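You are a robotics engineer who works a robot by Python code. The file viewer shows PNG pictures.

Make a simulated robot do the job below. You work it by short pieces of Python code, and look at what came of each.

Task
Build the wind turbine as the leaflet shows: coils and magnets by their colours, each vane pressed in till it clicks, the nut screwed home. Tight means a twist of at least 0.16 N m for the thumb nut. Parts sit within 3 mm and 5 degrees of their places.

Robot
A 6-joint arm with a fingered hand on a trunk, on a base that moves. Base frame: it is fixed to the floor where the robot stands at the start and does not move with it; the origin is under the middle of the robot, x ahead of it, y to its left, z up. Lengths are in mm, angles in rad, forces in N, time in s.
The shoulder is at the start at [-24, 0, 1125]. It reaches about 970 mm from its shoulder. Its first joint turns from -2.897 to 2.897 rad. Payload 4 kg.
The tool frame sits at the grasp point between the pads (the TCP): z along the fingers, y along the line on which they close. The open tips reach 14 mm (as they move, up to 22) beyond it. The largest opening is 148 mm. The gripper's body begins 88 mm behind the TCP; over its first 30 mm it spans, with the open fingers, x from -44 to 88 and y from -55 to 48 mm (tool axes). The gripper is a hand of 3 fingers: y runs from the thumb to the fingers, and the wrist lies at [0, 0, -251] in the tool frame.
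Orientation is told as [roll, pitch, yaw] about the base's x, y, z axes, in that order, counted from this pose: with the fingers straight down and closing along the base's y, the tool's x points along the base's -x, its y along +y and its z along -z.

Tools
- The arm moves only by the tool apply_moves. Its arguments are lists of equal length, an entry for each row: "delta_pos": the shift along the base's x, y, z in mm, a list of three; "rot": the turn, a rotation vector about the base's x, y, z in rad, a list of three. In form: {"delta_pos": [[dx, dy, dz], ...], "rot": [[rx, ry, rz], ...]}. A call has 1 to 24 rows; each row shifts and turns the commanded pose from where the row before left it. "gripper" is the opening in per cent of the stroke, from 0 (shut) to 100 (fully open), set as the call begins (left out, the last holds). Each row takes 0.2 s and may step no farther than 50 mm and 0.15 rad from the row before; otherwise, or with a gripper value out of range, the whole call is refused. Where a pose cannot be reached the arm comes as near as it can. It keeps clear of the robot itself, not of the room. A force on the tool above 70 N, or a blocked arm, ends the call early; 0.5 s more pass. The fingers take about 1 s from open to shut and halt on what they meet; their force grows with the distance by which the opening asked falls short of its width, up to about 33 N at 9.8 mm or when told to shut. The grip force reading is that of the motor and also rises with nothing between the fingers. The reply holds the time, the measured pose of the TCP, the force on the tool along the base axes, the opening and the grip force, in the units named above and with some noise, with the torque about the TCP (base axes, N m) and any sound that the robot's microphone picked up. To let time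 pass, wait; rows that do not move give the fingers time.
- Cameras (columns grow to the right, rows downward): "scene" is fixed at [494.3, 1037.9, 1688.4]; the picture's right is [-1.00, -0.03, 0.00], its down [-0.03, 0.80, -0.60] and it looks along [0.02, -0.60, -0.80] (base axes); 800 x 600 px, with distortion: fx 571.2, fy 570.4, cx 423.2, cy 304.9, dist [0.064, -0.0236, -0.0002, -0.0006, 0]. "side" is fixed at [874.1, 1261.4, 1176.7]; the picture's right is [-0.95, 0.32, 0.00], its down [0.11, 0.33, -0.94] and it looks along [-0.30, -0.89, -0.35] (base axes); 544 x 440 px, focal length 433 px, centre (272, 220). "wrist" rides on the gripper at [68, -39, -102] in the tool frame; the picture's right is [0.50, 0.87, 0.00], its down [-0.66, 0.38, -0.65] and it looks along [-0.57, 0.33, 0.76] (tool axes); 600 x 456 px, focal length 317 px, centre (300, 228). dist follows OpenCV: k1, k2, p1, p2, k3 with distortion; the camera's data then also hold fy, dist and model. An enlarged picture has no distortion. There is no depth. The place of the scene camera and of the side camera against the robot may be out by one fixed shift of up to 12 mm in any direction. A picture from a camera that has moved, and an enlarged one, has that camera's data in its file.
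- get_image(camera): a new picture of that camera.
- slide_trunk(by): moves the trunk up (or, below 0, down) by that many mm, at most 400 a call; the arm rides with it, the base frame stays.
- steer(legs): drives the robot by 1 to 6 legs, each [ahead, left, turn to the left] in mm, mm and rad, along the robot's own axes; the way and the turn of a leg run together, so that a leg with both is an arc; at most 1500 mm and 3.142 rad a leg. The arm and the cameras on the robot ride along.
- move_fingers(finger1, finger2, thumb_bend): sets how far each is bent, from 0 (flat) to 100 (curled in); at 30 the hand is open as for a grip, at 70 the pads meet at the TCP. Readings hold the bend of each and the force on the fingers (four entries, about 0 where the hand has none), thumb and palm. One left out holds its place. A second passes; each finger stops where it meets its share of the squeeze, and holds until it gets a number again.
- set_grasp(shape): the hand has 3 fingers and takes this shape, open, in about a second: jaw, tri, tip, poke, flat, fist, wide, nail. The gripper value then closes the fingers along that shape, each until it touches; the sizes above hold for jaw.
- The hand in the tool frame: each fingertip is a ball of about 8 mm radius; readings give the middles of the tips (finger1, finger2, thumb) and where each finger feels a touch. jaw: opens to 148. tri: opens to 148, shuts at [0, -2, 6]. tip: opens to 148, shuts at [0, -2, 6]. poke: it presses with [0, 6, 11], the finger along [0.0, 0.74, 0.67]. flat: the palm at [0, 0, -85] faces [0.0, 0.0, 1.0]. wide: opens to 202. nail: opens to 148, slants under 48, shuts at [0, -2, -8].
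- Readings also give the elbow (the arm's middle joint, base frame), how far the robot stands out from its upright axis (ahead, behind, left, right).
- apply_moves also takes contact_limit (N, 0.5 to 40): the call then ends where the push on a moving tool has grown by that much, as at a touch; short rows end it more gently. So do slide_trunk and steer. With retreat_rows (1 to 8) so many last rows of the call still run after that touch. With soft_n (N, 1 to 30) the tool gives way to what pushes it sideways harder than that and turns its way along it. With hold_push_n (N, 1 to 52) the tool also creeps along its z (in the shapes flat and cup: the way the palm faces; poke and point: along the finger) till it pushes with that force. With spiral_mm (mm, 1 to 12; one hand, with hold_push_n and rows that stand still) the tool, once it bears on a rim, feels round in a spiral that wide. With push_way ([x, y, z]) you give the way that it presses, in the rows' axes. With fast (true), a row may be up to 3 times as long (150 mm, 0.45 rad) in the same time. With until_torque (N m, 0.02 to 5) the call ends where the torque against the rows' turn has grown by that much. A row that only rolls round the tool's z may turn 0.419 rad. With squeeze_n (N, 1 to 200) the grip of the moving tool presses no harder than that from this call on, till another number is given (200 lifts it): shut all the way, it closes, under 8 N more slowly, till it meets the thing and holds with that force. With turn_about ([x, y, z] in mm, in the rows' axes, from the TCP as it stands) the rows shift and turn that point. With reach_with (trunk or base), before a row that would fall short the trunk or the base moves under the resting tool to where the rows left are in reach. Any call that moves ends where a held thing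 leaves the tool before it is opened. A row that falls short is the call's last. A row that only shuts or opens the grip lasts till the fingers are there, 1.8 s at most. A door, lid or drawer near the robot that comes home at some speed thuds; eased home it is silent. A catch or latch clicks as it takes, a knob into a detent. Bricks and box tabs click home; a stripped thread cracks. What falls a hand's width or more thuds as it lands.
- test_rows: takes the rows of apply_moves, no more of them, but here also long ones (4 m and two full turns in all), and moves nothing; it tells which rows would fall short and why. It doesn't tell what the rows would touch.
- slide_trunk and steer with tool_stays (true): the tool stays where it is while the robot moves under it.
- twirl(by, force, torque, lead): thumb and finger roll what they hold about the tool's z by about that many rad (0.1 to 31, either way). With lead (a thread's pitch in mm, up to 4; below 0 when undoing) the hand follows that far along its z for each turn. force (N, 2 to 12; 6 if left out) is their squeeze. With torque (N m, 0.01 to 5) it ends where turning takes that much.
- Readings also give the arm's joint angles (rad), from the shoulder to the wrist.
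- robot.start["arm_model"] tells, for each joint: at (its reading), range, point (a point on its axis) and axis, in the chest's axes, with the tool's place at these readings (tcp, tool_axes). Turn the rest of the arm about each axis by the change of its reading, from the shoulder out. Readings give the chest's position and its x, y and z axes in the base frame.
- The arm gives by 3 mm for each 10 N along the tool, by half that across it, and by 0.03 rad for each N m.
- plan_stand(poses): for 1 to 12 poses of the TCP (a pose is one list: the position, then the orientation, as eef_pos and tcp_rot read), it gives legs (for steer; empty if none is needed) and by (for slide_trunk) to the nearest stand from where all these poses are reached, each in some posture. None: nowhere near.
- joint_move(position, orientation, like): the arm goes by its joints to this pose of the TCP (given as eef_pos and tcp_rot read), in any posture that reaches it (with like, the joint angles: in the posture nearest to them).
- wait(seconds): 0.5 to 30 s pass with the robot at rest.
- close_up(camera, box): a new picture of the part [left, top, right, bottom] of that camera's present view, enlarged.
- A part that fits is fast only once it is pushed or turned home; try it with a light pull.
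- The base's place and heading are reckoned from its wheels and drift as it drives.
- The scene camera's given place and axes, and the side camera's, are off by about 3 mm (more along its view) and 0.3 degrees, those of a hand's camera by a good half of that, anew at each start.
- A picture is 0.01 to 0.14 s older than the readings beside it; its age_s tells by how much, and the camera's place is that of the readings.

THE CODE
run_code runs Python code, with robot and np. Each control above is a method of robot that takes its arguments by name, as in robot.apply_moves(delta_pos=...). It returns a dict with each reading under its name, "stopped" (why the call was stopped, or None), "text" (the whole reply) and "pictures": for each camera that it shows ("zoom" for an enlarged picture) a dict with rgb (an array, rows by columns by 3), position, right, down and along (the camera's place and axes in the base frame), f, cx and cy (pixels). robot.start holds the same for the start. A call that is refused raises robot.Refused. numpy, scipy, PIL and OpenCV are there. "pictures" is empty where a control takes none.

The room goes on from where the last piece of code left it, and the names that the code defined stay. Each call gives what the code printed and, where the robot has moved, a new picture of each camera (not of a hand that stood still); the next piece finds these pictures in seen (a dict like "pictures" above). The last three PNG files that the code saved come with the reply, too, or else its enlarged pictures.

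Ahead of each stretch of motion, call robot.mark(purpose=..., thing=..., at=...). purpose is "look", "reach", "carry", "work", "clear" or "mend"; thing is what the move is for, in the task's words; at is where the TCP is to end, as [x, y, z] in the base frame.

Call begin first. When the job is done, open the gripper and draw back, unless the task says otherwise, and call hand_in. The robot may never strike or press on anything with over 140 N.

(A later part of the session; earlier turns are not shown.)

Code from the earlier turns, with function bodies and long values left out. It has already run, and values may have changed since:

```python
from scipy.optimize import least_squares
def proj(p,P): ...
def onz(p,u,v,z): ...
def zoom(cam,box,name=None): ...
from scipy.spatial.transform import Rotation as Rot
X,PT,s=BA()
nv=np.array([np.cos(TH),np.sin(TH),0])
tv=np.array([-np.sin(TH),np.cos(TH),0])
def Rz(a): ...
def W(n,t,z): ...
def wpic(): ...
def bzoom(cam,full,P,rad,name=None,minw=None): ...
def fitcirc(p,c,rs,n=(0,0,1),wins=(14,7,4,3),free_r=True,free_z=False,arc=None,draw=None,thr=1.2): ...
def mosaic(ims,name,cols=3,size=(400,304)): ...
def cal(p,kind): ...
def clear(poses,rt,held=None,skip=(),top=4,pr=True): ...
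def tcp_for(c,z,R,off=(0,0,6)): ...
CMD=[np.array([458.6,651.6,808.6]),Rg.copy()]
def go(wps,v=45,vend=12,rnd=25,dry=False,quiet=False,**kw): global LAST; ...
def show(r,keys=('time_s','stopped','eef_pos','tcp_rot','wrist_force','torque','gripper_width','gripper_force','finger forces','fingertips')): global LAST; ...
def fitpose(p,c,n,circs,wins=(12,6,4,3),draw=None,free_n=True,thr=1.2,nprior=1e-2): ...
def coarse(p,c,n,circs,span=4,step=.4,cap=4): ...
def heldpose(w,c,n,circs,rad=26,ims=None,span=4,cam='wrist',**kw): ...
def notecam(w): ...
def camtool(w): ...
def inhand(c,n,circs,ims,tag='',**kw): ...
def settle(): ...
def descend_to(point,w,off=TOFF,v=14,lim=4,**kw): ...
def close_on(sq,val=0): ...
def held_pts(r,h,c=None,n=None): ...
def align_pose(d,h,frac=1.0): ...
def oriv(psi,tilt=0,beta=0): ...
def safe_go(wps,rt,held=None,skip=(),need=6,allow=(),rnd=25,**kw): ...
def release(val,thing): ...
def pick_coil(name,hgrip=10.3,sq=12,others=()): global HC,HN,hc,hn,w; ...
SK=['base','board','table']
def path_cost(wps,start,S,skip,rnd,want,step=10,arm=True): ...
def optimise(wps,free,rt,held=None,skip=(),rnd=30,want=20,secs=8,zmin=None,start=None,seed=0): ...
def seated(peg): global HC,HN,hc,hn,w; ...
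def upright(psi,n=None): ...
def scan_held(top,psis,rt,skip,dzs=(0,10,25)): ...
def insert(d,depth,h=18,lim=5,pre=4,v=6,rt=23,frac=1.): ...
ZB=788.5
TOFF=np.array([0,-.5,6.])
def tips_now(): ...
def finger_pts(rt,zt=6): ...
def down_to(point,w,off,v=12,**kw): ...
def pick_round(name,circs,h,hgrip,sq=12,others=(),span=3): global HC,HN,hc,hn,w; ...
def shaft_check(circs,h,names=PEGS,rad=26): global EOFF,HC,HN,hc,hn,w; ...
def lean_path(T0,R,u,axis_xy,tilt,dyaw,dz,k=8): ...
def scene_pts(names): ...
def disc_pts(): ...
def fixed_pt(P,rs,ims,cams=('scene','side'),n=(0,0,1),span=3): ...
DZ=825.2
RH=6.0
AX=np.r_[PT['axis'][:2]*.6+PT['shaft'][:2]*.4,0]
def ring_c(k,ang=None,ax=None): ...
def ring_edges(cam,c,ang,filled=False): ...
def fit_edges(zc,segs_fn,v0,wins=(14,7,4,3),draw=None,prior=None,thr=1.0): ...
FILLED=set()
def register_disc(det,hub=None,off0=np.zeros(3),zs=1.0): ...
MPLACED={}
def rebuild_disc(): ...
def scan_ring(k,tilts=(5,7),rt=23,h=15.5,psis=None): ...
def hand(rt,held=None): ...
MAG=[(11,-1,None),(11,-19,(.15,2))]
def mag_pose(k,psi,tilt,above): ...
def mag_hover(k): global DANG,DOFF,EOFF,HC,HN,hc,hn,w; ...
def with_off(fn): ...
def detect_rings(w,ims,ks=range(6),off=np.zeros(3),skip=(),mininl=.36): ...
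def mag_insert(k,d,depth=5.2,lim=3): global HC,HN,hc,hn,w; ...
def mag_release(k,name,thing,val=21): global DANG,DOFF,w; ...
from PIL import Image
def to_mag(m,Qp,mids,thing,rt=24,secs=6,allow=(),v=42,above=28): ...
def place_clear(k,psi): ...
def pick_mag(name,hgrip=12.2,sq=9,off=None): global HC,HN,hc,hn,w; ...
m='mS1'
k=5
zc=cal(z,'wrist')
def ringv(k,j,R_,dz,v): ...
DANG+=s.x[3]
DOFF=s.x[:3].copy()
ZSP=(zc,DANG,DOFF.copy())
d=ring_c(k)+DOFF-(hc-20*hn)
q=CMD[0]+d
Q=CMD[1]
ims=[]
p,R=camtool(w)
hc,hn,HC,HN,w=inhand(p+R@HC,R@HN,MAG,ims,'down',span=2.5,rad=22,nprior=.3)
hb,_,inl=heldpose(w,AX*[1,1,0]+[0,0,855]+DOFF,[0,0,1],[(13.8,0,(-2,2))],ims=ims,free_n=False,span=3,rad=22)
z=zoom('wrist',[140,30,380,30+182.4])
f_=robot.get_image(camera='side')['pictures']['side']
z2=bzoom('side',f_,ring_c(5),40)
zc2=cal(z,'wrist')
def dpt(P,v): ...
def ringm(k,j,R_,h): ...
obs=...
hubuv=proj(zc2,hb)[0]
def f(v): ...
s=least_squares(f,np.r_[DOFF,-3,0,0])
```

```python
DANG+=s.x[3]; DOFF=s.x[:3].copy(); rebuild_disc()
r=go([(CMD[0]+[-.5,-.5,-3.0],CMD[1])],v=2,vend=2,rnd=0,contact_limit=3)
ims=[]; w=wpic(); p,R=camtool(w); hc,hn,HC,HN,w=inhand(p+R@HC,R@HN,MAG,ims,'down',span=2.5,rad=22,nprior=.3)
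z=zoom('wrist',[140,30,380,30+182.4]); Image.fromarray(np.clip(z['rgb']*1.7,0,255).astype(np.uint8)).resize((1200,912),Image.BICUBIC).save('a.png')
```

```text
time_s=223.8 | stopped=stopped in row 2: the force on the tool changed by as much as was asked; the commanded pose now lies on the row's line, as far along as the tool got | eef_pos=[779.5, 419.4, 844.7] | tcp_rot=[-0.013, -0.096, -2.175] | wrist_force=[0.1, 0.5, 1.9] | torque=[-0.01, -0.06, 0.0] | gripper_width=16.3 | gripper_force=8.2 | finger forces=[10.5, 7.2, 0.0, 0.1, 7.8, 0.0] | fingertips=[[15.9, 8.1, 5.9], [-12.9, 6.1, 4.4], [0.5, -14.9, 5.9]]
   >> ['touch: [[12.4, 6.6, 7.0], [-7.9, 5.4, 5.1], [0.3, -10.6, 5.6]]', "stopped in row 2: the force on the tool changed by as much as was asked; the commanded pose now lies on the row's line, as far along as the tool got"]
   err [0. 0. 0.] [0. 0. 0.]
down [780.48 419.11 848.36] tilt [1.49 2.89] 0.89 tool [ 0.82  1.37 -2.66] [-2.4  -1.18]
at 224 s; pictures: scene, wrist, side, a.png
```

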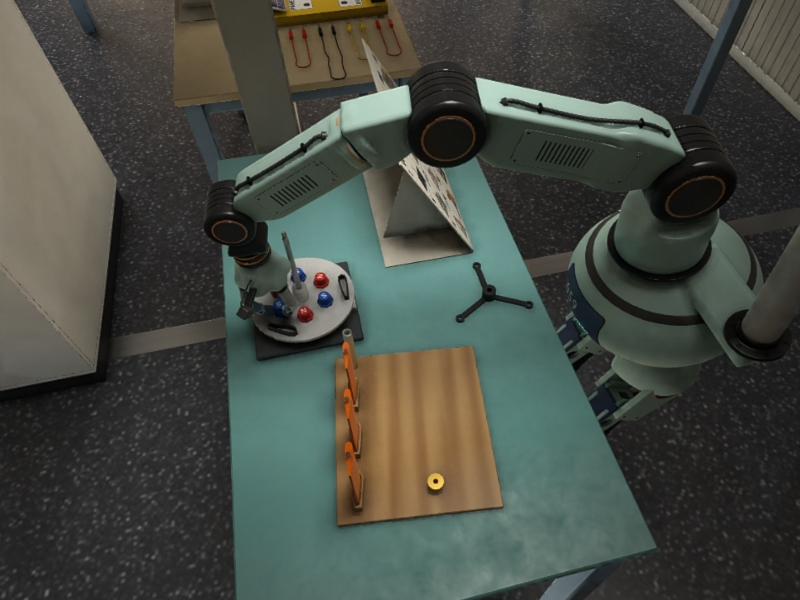

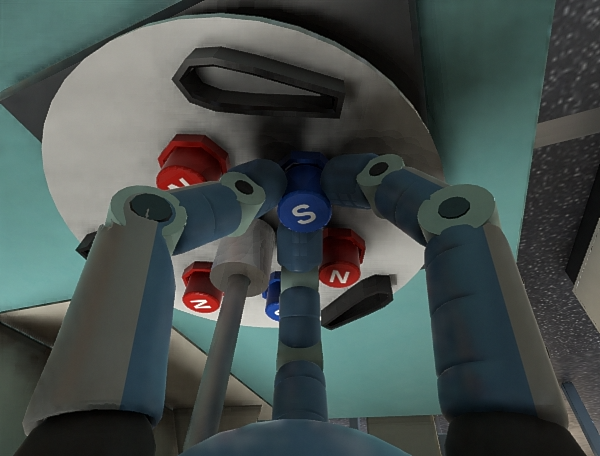

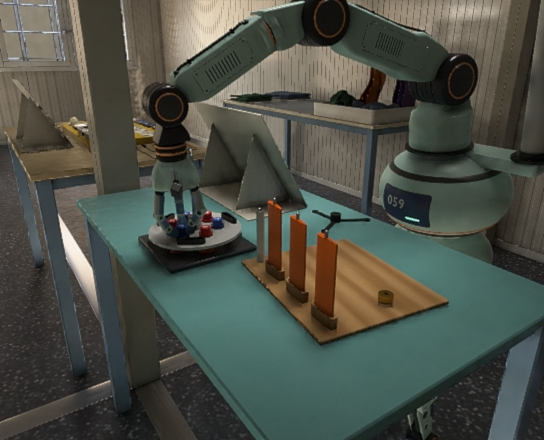

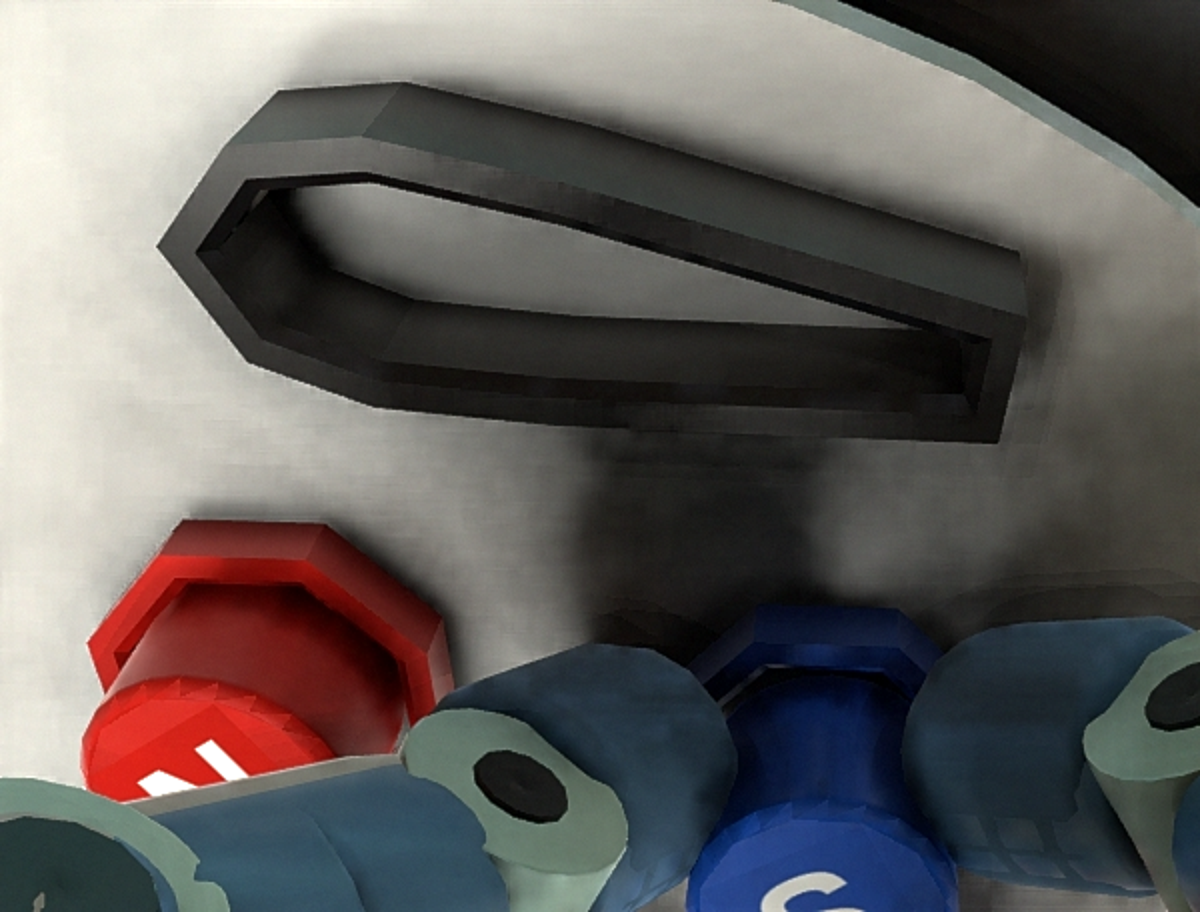

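```python
release(21,'blue magnet'); FILLED.add(k); MPLACED[m]=k
w=settle()
z=zoom('wrist',[140,60,380,60+182.4]); Image.fromarray(np.clip(z['rgb']*1.7,0,255).astype(np.uint8)).resize((1200,912),Image.BICUBIC).save('a.png')
f_=robot.get_image(camera='side')['pictures']['side']; z2=bzoom('side',f_,ring_c(5),40); Image.fromarray(np.clip(z2['rgb']*1.7,0,255).astype(np.uint8)).save('b.png')
```

```text
time_s=224.9 | stopped=None | wrist_force=[-0.6, 0.9, 0.1] | gripper_width=31.9 | finger forces=[0.0, 0.1, 0.0, 0.1, 0.0, 0.0]
   >> ['mean force: [-0.18, -0.26, 0.5]']
at 225 s; pictures: scene, wrist, side, a.png, b.png
```

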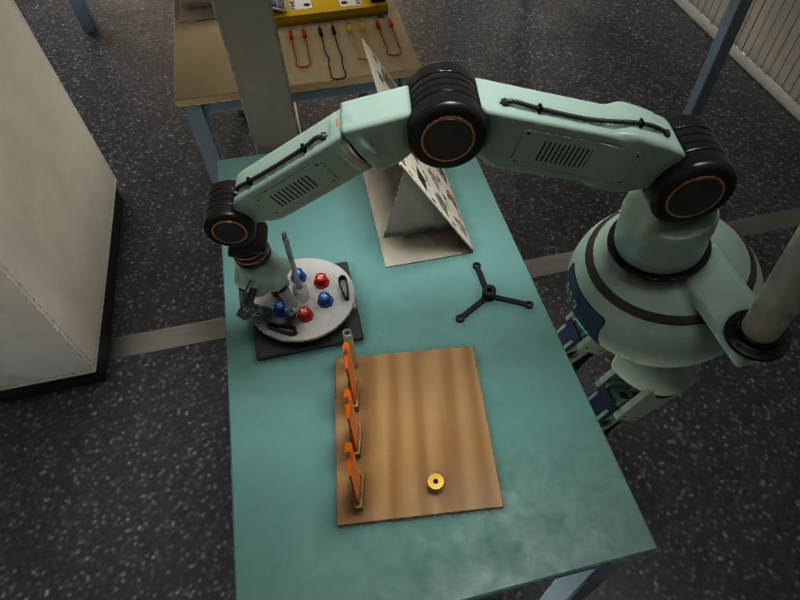

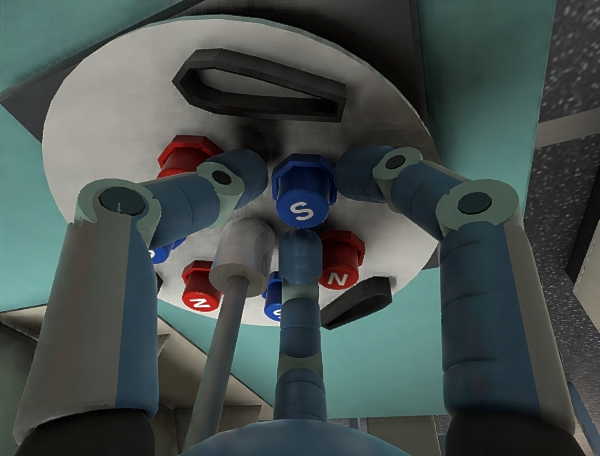

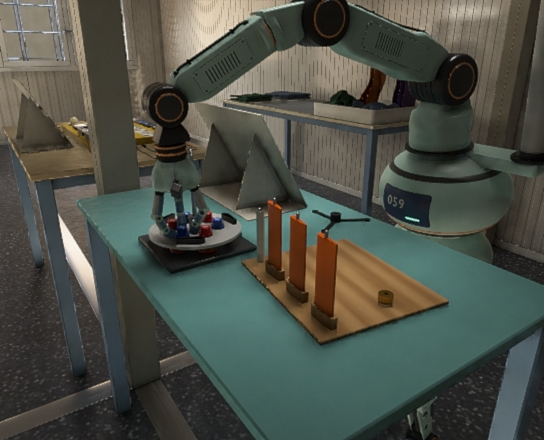

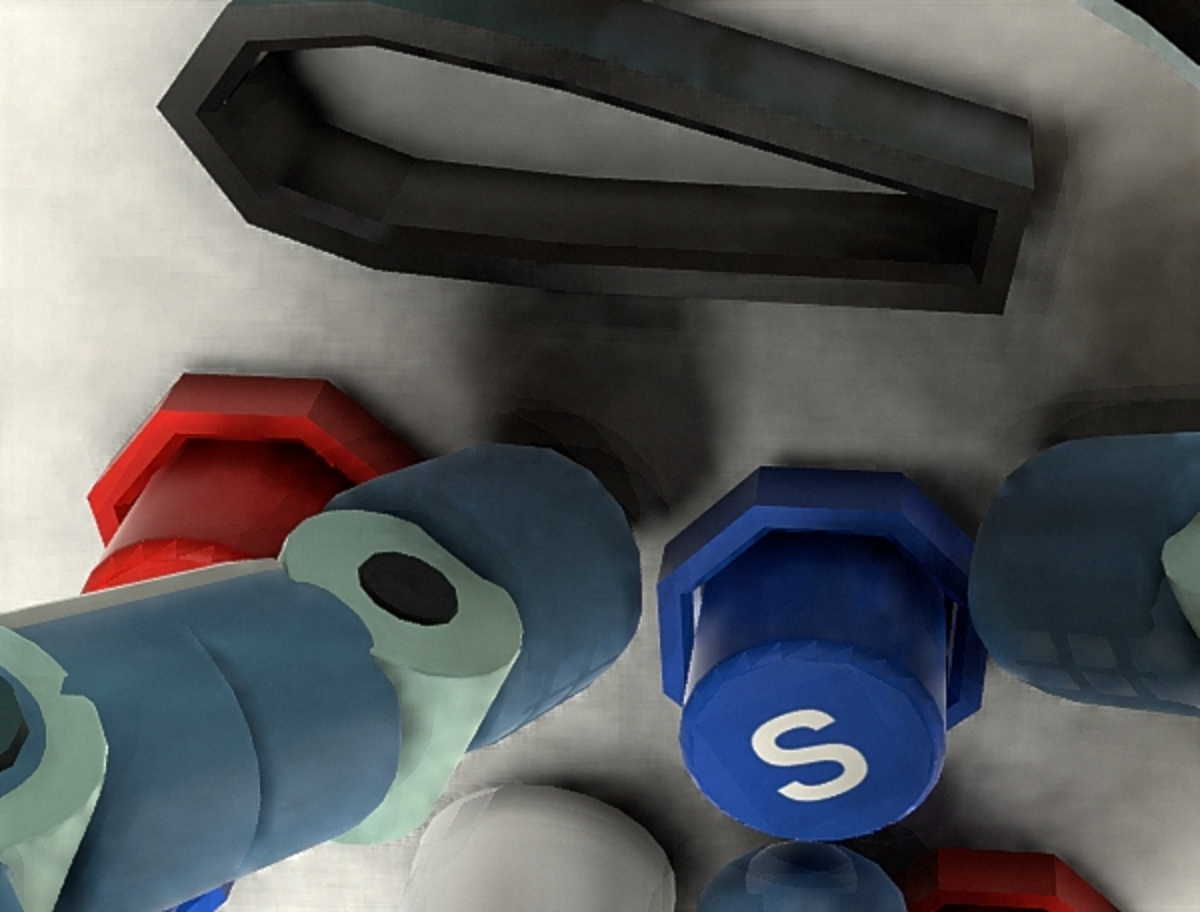

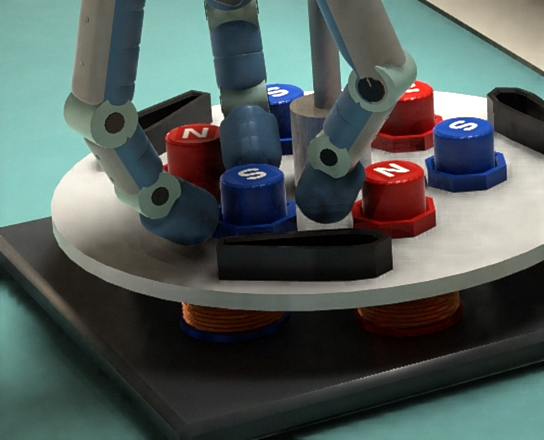

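```python
zc1,ang1,off1=ZSP
def to_sock(P,ang,off): return (Rz(-(ang-30))@(P-AX*[1,1,0]-[0,0,DZ]-off))
print('bottom outer',[to_sock(onz(zc1,u/2,v/2,DZ+off1[2]),ang1,off1).round(1).tolist() for u,v in [(286,149),(400,138),(570,172),(973,285)]])
print('floor far',[to_sock(onz(zc1,u/2,v/2,DZ+off1[2]),ang1,off1).round(1).tolist() for u,v in [(330,316),(412,343),(570,355),(897,361)]])
for h in (11,12,13):
    print(h,'top outer',[to_sock(onz(zc1,u/2,v/2,DZ+off1[2]+h),ang1,off1).round(1)[:2].tolist() for u,v in [(177,295),(237,206),(365,188),(552,225),(978,344),(953,464),(540,454),(376,441),(258,402)]])
print('top inner',[to_sock(onz(zc1,u/2,v/2,DZ+off1[2]+12),ang1,off1).round(1)[:2].tolist() for u,v in [(212,297),(258,230),(367,220),(550,260),(945,364),(935,433),(380,415),(273,381)]])
print('low chamfer',[to_sock(onz(zc1,u/2,v/2,DZ+off1[2]+10.5),ang1,off1).round(1)[:2].tolist() for u,v in [(228,298),(276,240),(370,229),(550,267),(927,375),(922,418),(385,399),(285,370)]])
print({n:PT[n] for n in ['tube','v1','v2','v3']})
for psi in (-112,8): print(psi); clear([(tcp_for(PT['tube'],z_,oriv(psi)),oriv(psi)) for z_ in (864,880,900,920)],24,skip=SK+['tube'])
```

```text
bottom outer [[89.0, 21.1, -0.0], [90.8, 12.5, -0.0], [90.3, -0.0, -0.0], [86.6, -31.1, -0.0]]
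floor far [[77.4, 18.6, -0.0], [76.3, 12.2, -0.0], [77.1, -0.5, -0.0], [80.3, -26.4, -0.0]]
11 top outer [[81.6, 26.7], [88.2, 21.6], [90.6, 12.6], [90.0, -0.3], [86.3, -31.1], [77.4, -31.2], [73.7, 0.1], [72.9, 12.7], [74.6, 21.6]]
12 top outer [[82.0, 26.3], [88.5, 21.3], [90.9, 12.4], [90.3, -0.5], [86.6, -31.0], [77.8, -31.1], [74.1, -0.0], [73.4, 12.5], [75.1, 21.2]]
13 top outer [[82.4, 26.0], [88.9, 21.0], [91.2, 12.1], [90.6, -0.6], [87.0, -30.9], [78.3, -30.9], [74.6, -0.1], [73.8, 12.2], [75.5, 20.9]]
top inner [[82.2, 23.8], [87.2, 20.0], [88.9, 12.3], [88.0, -0.4], [84.9, -29.0], [79.9, -29.3], [75.4, 12.1], [76.8, 20.0]]
low chamfer [[81.7, 23.1], [86.2, 19.2], [87.8, 12.5], [87.0, -0.2], [83.4, -28.0], [80.3, -28.2], [76.0, 12.0], [77.1, 19.4]]
{'tube': array([639.41, 510.89, 898.98]), 'v1': array([630.54, 571.05, 940.09]), 'v2': array([618.15, 654.94, 940.05]), 'v3': array([606.4 , 738.54, 940.06])}
-112
clear [('v1', (17.7, 'palm', [752, 323, 870])), ('v2', (43.9, 'cam', [752, 323, 870])), ('v1h', (53.9, 'th', [752, 323, 870])), ('disc', (54.5, 'f2', [752, 323, 870]))] reach 532 534
8
clear [('v1', (17.7, 'palm', [752, 323, 870])), ('v1h', (53.9, 'f1', [752, 323, 870])), ('disc', (54.5, 'th', [752, 323, 870])), ('v2', (79.8, 'palm', [752, 323, 870]))] reach 532 534
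at 225 s; pictures: none, as the robot has not moved
```

```python
DOFF=np.array([-1.2,.8,-.6]); rebuild_disc()
p,R=camtool(wpic()); Qt=oriv(-112)
tg=tcp_for(PT['tube']+DOFF,899+19,Qt)
wps=[(p-R[:,2]*28,R),(W(850,255,915),oriv(-120,3,240)),(tg+[0,0,14]-tv*12+nv*10,Qt),(tg,Qt)]
wps=optimise(wps,[1],24,skip=SK+['mS1','ring5'],secs=5,zmin=880)
robot.mark(purpose='reach',thing='spacer tube',at=(tg-[0,0,54]).tolist())
r=safe_go(wps,24,skip=SK,need=3,allow=('mS1','ring5','disc','mN2','mN3','ring0','ring4','sock0'),v=36,vend=5,gripper=23,rnd=25)
w=settle(); notecam(w); ims=[]
z=bzoom('wrist',w,PT['tube']+DOFF,16); zc=cal(z,'wrist'); d_=np.clip(z['rgb']*1.3,0,255).astype(np.uint8)
c=coarse(zc,PT['tube']+DOFF,[0,0,1],[(7.8,0,None),(5.45,0,None)],span=4,step=.3); c,rs,inl=fitcirc(zc,c,[7.8,5.45],wins=(8,5,3),draw=d_,thr=.6); print(c,c-PT['tube'],rs,inl)
Image.fromarray(d_).save('a.png')
```

```text
opt 106 1965 -> 322 [[866, 199, 872, -125], [898, 249, 898, -122], [761, 312, 938, -112], [751, 324, 924, -112]]
clear [('ring5', (0.9, 'f1', [864, 198, 845])), ('mS1', (1.7, 'f2', [864, 198, 850])), ('mN3', (2.1, 'th', [864, 198, 845])), ('disc', (2.7, 'f1', [864, 198, 845])), ('ring0', (3.7, 'th', [864, 198, 845])), ('shaft', (4.1, 'palm', [864, 198, 845]))] reach 533 685
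time_s=227.4 | stopped=None | eef_pos=[637.8, 511.4, 923.3] | tcp_rot=[0.005, -0.002, -1.961] | wrist_force=[0.9, -0.3, 0.2] | torque=[0.0, 0.03, -0.01] | gripper_width=34.1 | gripper_force=0.1 | finger forces=[0.0, 0.0, 0.0, 0.0, 0.0, 0.0] | fingertips=[[22.2, 12.0, 6.1], [-22.4, 12.1, 6.6], [-0.3, -24.8, 6.2]]
   err [ 0.69 -0.42 -0.81] [-0.21 -0.22 -0.36]
[638.3  510.69 898.38] [-1.11 -0.2  -0.6 ] [np.float64(7.394477962254541), np.float64(5.948905629449053)] 0.5708333333333333
at 227 s; pictures: scene, wrist, side, a.png
```

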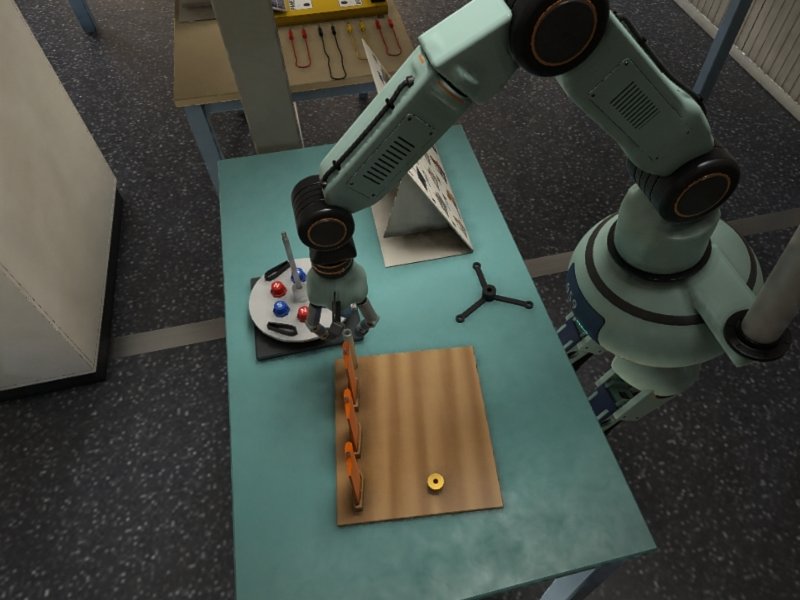

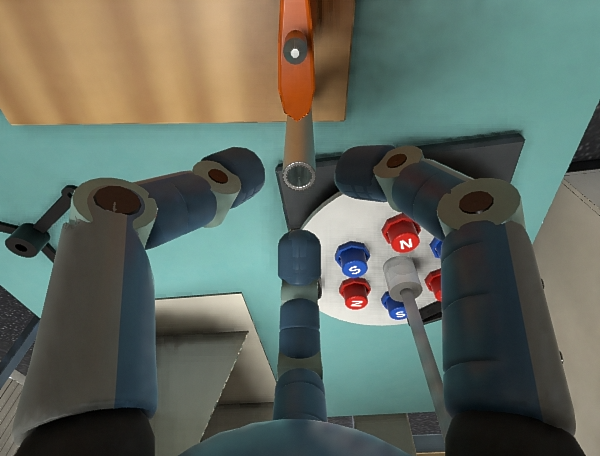

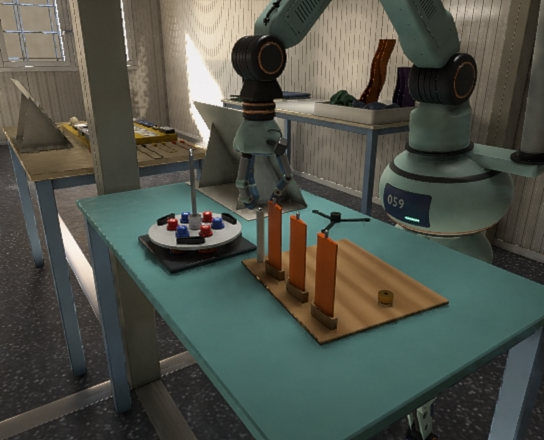

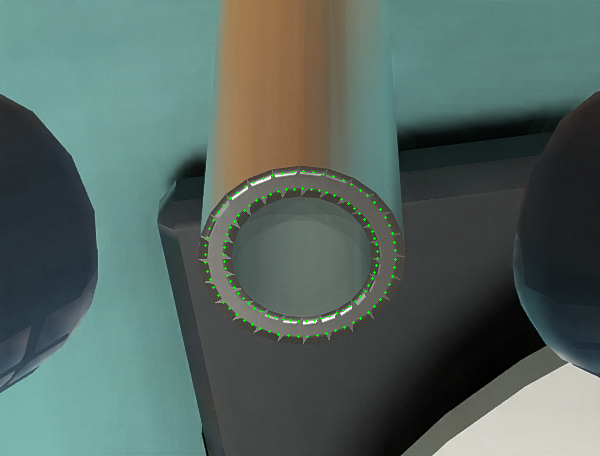

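```python
TUBEC=c.copy()
z=zoom('wrist',[210,0,381,130]); ZV=cal(z,'wrist'); Image.fromarray(np.clip(z['rgb']*1.2,0,255).astype(np.uint8)).resize((1200,912),Image.BICUBIC).save('a.png')
f_=robot.get_image(camera='side')['pictures']['side']; z2=bzoom('side',f_,PT['v1']-[0,0,75],95); Image.fromarray(np.clip(z2['rgb']*1.5,0,255).astype(np.uint8)).resize((1088,880),Image.BICUBIC).save('b.png'); ZV2=cal(z2,'side')
```

```text
at 227 s; pictures: a.png, b.png
```

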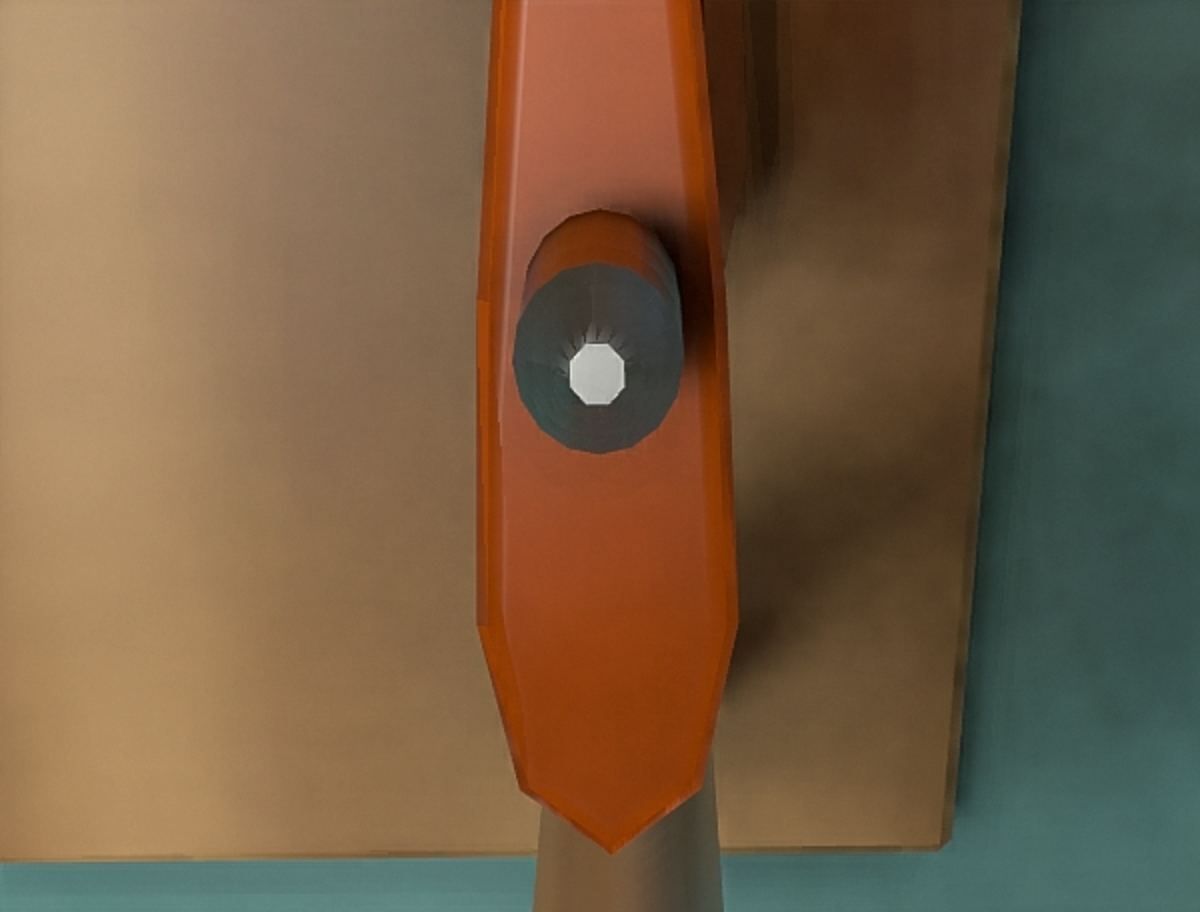

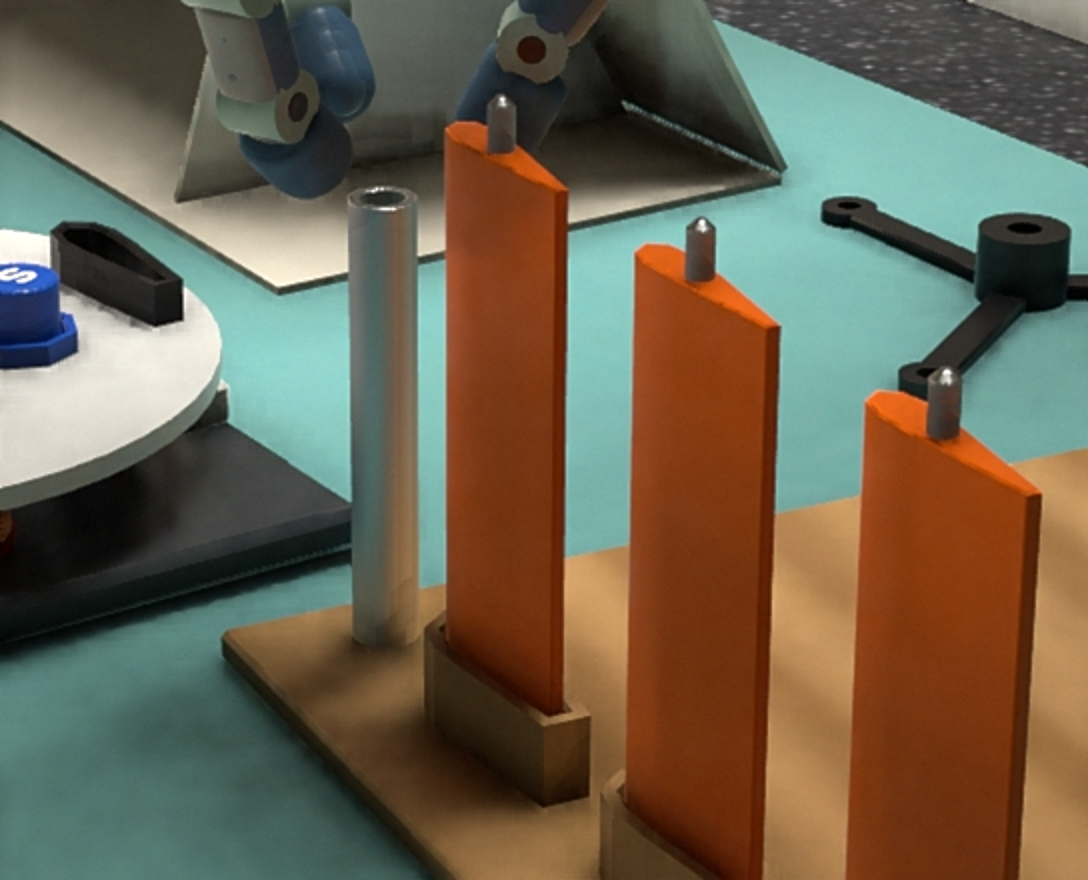

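```python
zt_=928.0+DOFF[2]
pin=onz(ZV,597/2,374/2,PT['v1'][2]+DOFF[2]+1.5); pin0=onz(ZV,597/2,374/2,PT['v1'][2]+DOFF[2]); print('pin',pin0,pin0-PT['v1'])
for nme,uv in dict(nose=(613,854),a=(521,790),b=(701,790),c=(478,626),d=(738,628),e=(477,300),f=(726,290),g=(493,0),h=(701,0)).items():
    P=onz(ZV,uv[0]/2,uv[1]/2,zt_-.8); print(nme,(Rz(-98)@(P-pin0))[:2])
print('pinbase near',(Rz(-98)@(onz(ZV,601/2,209/2,zt_)-pin0))[:2],'side',[(Rz(-98)@(onz(ZV,u/2,360/2,940+DOFF[2]-2.5)-pin0))[:2] for u in (513,683)])
r=descend_to(TUBEC-[0,0,35],w,off=TOFF,v=18); assert not r['stopped']
r=close_on(12)
TUBE=[(8,-.5,None),(7.5,0,None),(5.95,0,None)]
w=wpic(); z=zoom('wrist',[170,190,430,190+197.6]); Image.fromarray(np.clip(z['rgb']*1.3,0,255).astype(np.uint8)).save('a.png')
```

```text
pin [629.58 570.12 939.49] [-0.96 -0.93 -0.6 ]
nose [-22.37  -0.21]
a [-19.41   3.88]
b [-19.45  -4.19]
c [-12.35   5.45]
d [-12.49  -5.67]
e [-0.1   4.87]
f [ 0.19 -4.88]
g [9.47 3.8 ]
h [ 9.43 -3.76]
pinbase near [ 3.05 -0.04] side [array([-0.08,  3.03]), array([-0.12, -3.03])]
time_s=228.6 | stopped=None | eef_pos=[637.1, 510.9, 867.4] | tcp_rot=[0.003, -0.002, -1.961] | wrist_force=[0.5, 0.1, -0.1] | torque=[-0.03, 0.02, 0.01] | gripper_width=34.1 | gripper_force=0.0 | finger forces=[0.1, 0.0, 0.0, 0.0, 0.1, 0.0] | fingertips=[[22.2, 12.0, 6.1], [-22.4, 12.1, 6.6], [-0.3, -24.8, 6.2]]
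   err [ 0.13 -0.87 -2.39] [-0.17 -0.12 -0.36]
time_s=230.3 | stopped=None | eef_pos=[637.1, 511.1, 867.4] | tcp_rot=[0.003, -0.002, -1.961] | wrist_force=[-0.3, 0.6, -0.2] | torque=[0.04, 0.01, 0.0] | gripper_width=10.0 | gripper_force=12.3 | finger forces=[11.6, 11.1, 0.0, 0.0, 11.1, 0.1] | fingertips=[[12.3, 7.0, 5.2], [-11.7, 6.6, 5.2], [0.2, -8.7, 5.0]]
   >> ['mean force: [-0.23, 0.0, 0.26]', 'touch: [[8.4, 5.7, 5.6], [-7.2, 5.8, 5.9], [0.1, -4.2, 5.8]]']
at 230 s; pictures: scene, wrist, side, a.png
```

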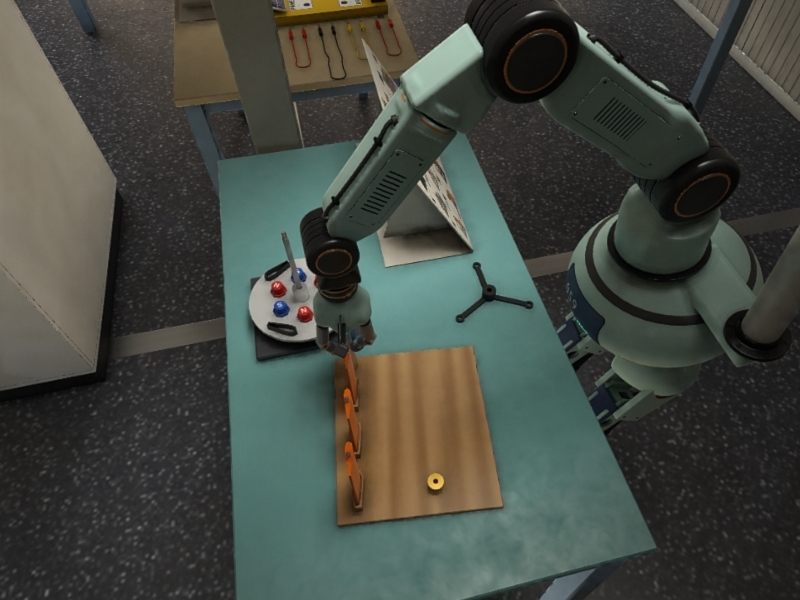

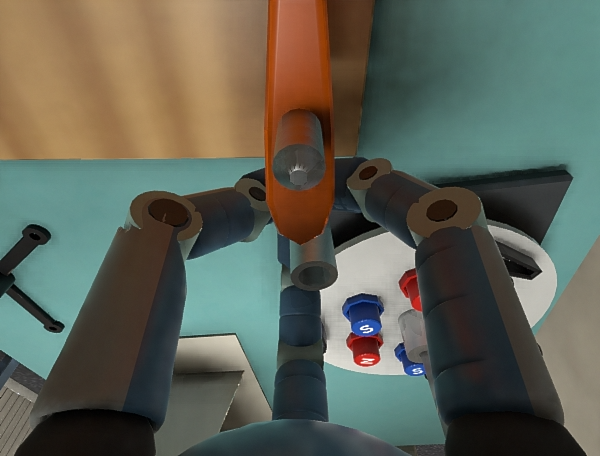

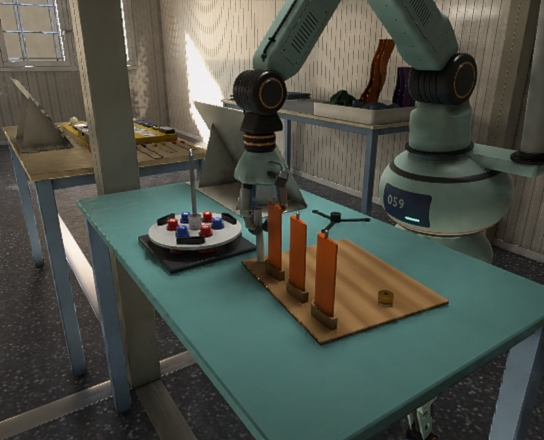

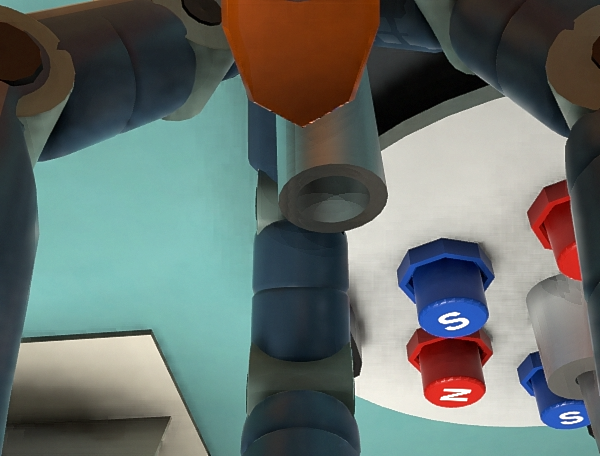

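```python
ims=[]; p,R=camtool(w)
top=p+R@[0.5,4.5,-32]
hc,hn,inl=heldpose(w,top,[0,0,1],[(8,-.5,(-2,.1)),(5.95,0,None)],ims=ims,span=4,rad=14,free_n=False); print(hc,hc-TUBEC,(hc-p)@R,inl)
f_=robot.get_image(camera='side')['pictures']['side']; z2=bzoom('side',f_,PT['tube']-[0,0,55],70); ims.append(np.clip(z2['rgb']*1.5,0,255))
mosaic(ims,'a.png',2,size=(600,456))
```

```text
[642.15 506.1  899.01] [ 3.85 -4.59  0.63] [ -3.64   6.22 -31.58] 0.42
at 230 s; pictures: a.png
```

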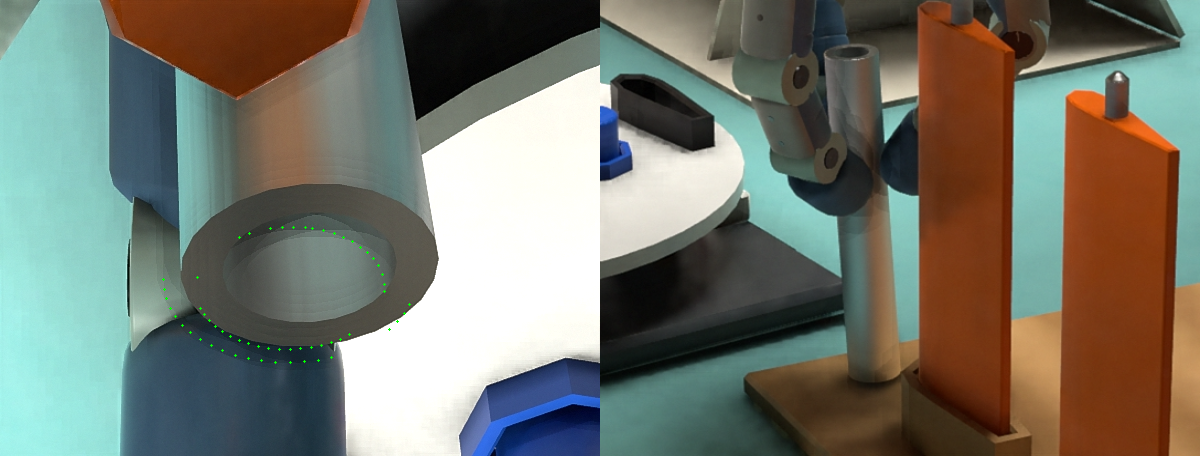

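```python
robot.mark(purpose='mend',thing='spacer tube',at=CMD[0].tolist())
r=robot.apply_moves(delta_pos=[[0,0,0]]*2,rot=[[0,0,0]]*2,gripper=11); show(r)
r=robot.apply_moves(delta_pos=[[0,0,0]],rot=[[0,0,0]],gripper=4.5,squeeze_n=25); show(r)
w=wpic(); ims=[]
z=zoom('wrist',[210,210,390,210+136.8]); ims.append(np.clip(z['rgb']*1.5,0,255))
f_=robot.get_image(camera='side')['pictures']['side']; z2=bzoom('side',f_,PT['tube']-[0,0,55],70); ims.append(np.clip(z2['rgb']*1.5,0,255))
mosaic(ims,'a.png',2,size=(600,456))
```

```text
time_s=231.5 | stopped=None | eef_pos=[637.1, 511.0, 867.6] | tcp_rot=[0.003, -0.002, -1.961] | wrist_force=[0.1, -1.2, -0.2] | torque=[-0.04, 0.0, 0.0] | gripper_width=15.8 | gripper_force=0.1 | finger forces=[0.1, 0.0, 0.0, 0.1, 0.0, 0.0] | fingertips=[[13.6, 8.2, 6.2], [-13.9, 8.3, 5.9], [0.6, -15.9, 5.9]]
   >> ['mean force: [-0.13, -0.07, 0.03]']
time_s=232.6 | stopped=None | eef_pos=[637.2, 511.1, 867.4] | tcp_rot=[0.003, -0.002, -1.961] | wrist_force=[-0.6, -1.4, -0.1] | torque=[0.0, -0.01, 0.0] | gripper_width=15.1 | gripper_force=25.5 | finger forces=[21.7, 21.5, 0.0, 0.1, 20.4, 0.0] | fingertips=[[11.3, 6.1, 4.7], [-11.3, 5.7, 3.4], [0.7, -10.9, 3.9]]
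   >> ['mean force: [-0.08, 0.11, 0.01]', 'touch: [[6.3, 4.0, 4.9], [-7.1, 3.9, 3.7], [0.1, -6.8, 4.2]]']
at 233 s; pictures: scene, wrist, side, a.png
```

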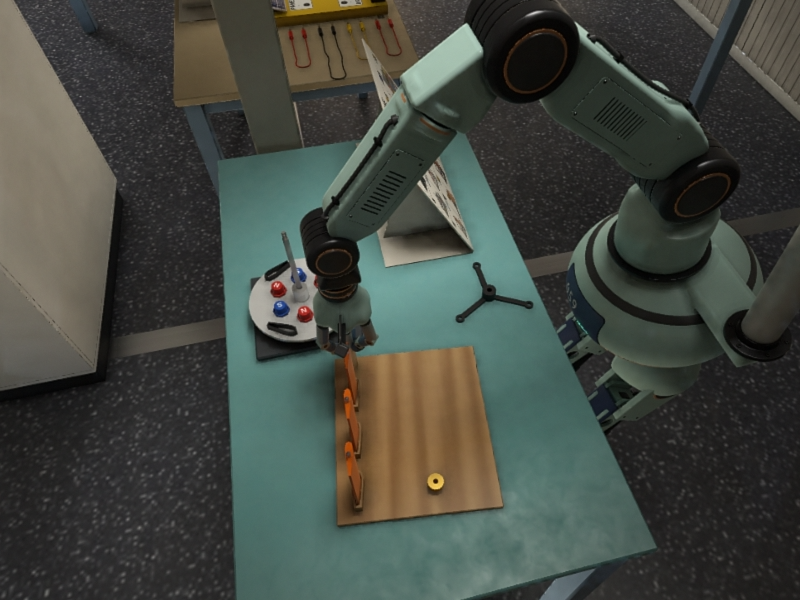

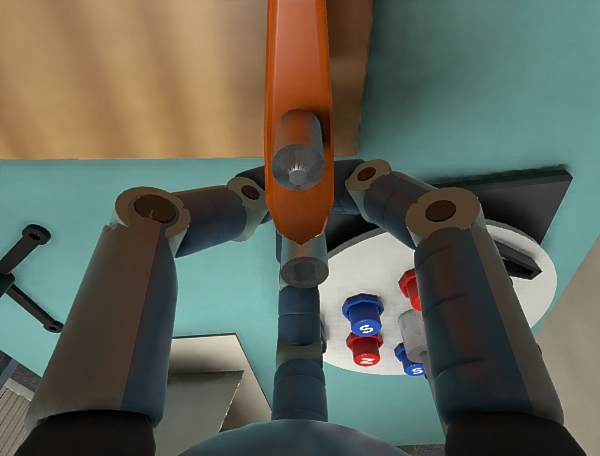

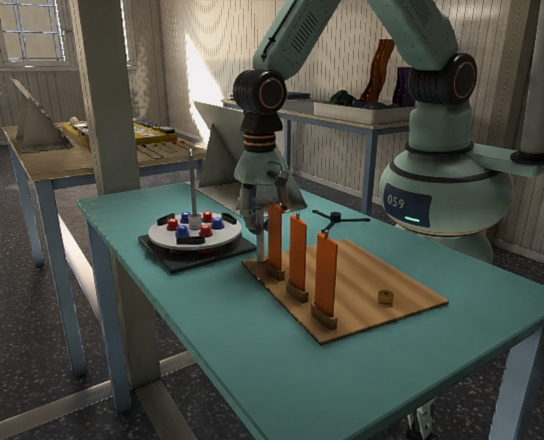

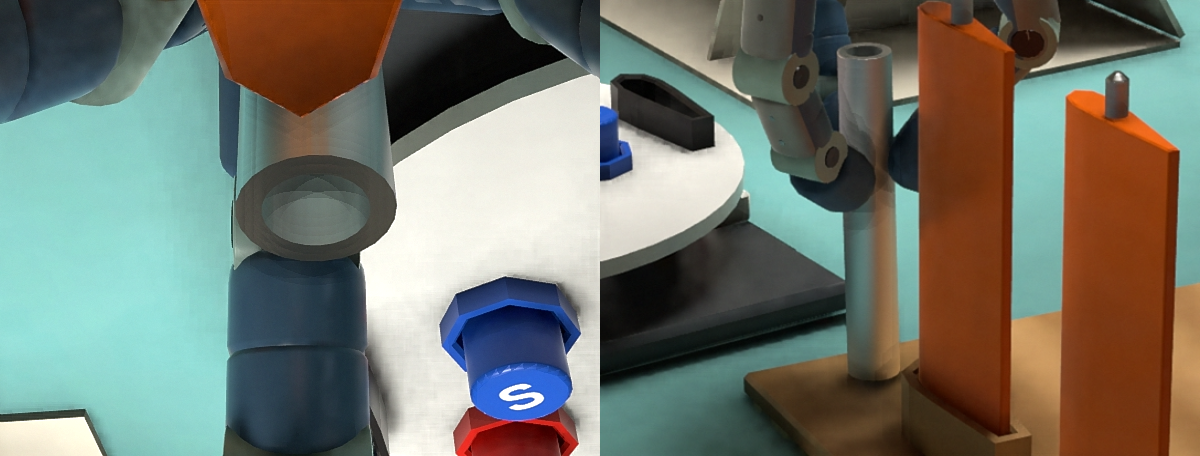

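```python
def tube_top(w,guess,ims):
    p,R=camtool(w); z=bzoom('wrist',w,guess,14); zc=cal(z,'wrist'); d=np.clip(z['rgb']*1.5,0,255).astype(np.uint8); n=-R[:,2]
    c=coarse(zc,np.array(guess,float),n,[(8,-.4,None),(5.45,-.5,None)],span=4,step=.3)
    c,n,inl=fitpose(zc,c,n,[(8,-.4,None)],draw=d,wins=(7,5,3,2.5),thr=.6,free_n=False); ims.append(d); return c,(c-p)@R,inl
ims=[]; p,R=camtool(w); print(tube_top(w,p+R@[0,1.5,-32],ims), r['bend'])
r=robot.wait(seconds=1.0); show(r); print(r['bend'])
w=wpic(); print(tube_top(w,p+R@[0,1.5,-32],ims)); mosaic(ims,'a.png',2)
```

```text
(array([639.52, 510.09, 899.86]), array([ -0.96,   2.25, -32.43]), 0.73) [68.0, 69.0, 66.0]
time_s=233.6 | stopped=None | eef_pos=[637.2, 511.0, 867.4] | tcp_rot=[0.003, -0.002, -1.961] | wrist_force=[0.9, 0.4, -0.1] | torque=[0.01, -0.03, -0.03] | gripper_width=15.0 | gripper_force=25.2 | finger forces=[21.9, 21.7, 0.0, 0.1, 20.3, 0.1] | fingertips=[[12.2, 5.7, 5.7], [-11.3, 5.7, 3.4], [0.7, -10.9, 3.9]]
   >> ['mean force: [0.59, 0.2, 0.04]', 'touch: [[6.8, 5.6, 4.2], [-7.0, 3.5, 4.1], [-0.5, -6.6, 4.1]]']
[68.0, 69.0, 66.0]
(array([639.54, 510.11, 899.84]), array([ -0.92,   2.26, -32.41]), 0.7)
at 234 s; pictures: scene, wrist, side, a.png
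```

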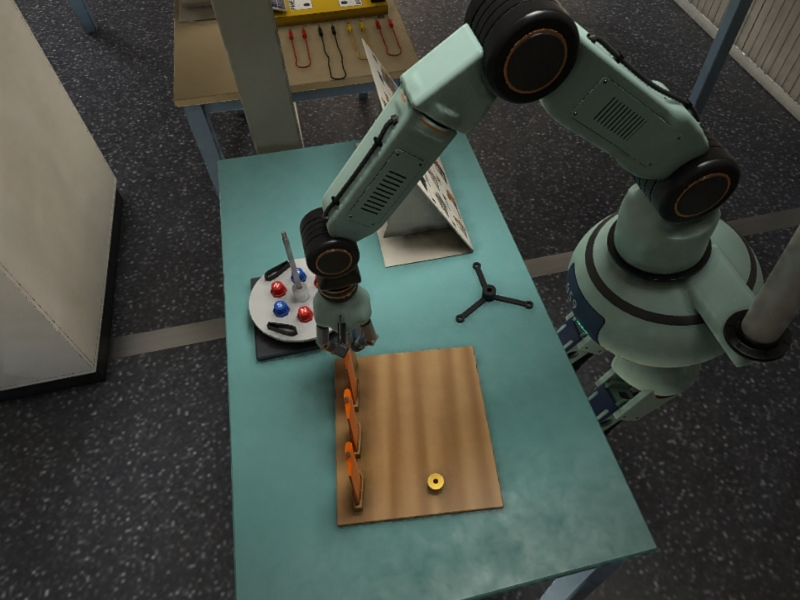

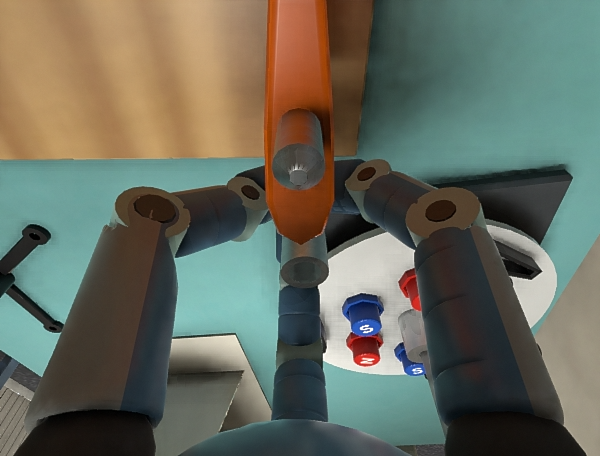

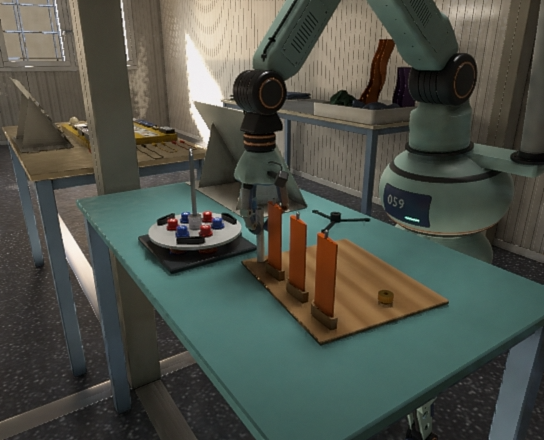

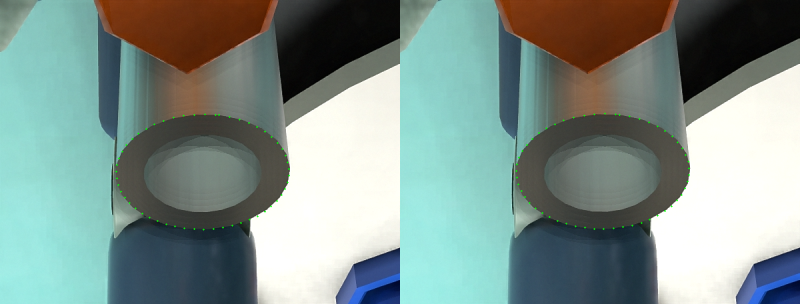

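```python
p,R=camtool(w); HC=np.array([-.9,2.25,-32.4]); HB=(TUBEC*[1,1,0]+[0,0,ZB+DOFF[2]]-p)@R; print(HB); HN=(HC-HB)/np.linalg.norm(HC-HB); TL=110.2
hp=held_pts(8,TL)
Q=upright(-95); hov=AX*[1,1,0]+DOFF+[0,0,1002+13]-Q@HB
wps=[(p+[0,0,40],R),(W(770,275,1040),oriv(-104)),(hov+[0,0,14]+(tv*25-nv*12),Q),(hov,Q)]
robot.mark(purpose='carry',thing='spacer tube',at=(hov-[0,0,160]).tolist())
r=safe_go(wps,13,held=hp,skip=SK+['tube'],need=6,v=42,vend=4,rnd=25)
w=settle(); notecam(w); p,R=camtool(w); ims=[]; print(tube_top(w,p+R@HC,ims))
tip=AX*[1,1,0]+DOFF+[0,0,1002]
z=bzoom('wrist',w,tip+[0,0,8],22); ims.append(np.clip(z['rgb']*1.4,0,255))
for cam in ('side','scene'):
    f_=robot.get_image(camera=cam)['pictures'][cam]; z2=bzoom(cam,f_,tip+[0,0,20],45); ims.append(np.clip(z2['rgb']*1.5,0,255))
mosaic(ims,'a.png',2,size=(600,456))
```

```text
[-0.56  0.84 79.53]
clear [('shaft', (13.6, 'held', [821, 173, 1094])), ('v1', (14.8, 'palm', [750, 325, 867])), ('v1h', (25.9, 'held', [750, 325, 873])), ('v2', (40.9, 'cam', [750, 325, 867])), ('disc', (60.5, 'held', [753, 320, 920])), ('mS3', (92.0, 'f2', [750, 325, 867]))] reach 531 652
time_s=234.8 | stopped=stopped in row 4: the held thing left the tool; the commanded pose is now the measured one | eef_pos=[642.6, 507.9, 917.5] | tcp_rot=[0.003, -0.002, -1.947] | wrist_force=[0.9, 0.1, 0.8] | torque=[0.0, -0.01, 0.03] | gripper_width=10.1 | gripper_force=23.8 | finger forces=[0.0, 0.0, 0.1, 0.0, 0.0, 0.0] | fingertips=[[7.2, 2.3, 3.1], [-5.0, 4.5, 3.4], [-0.1, -5.3, 1.7]]
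   >> ['stopped in row 4: the held thing left the tool; the commanded pose is now the measured one']
   err [0. 0. 0.] [0. 0. 0.]
   settled after 3
(array([644.76, 508.5 , 947.62]), array([  1.65,   1.6 , -31.34]), 0.49)
at 235 s; pictures: scene, wrist, side, a.png
```

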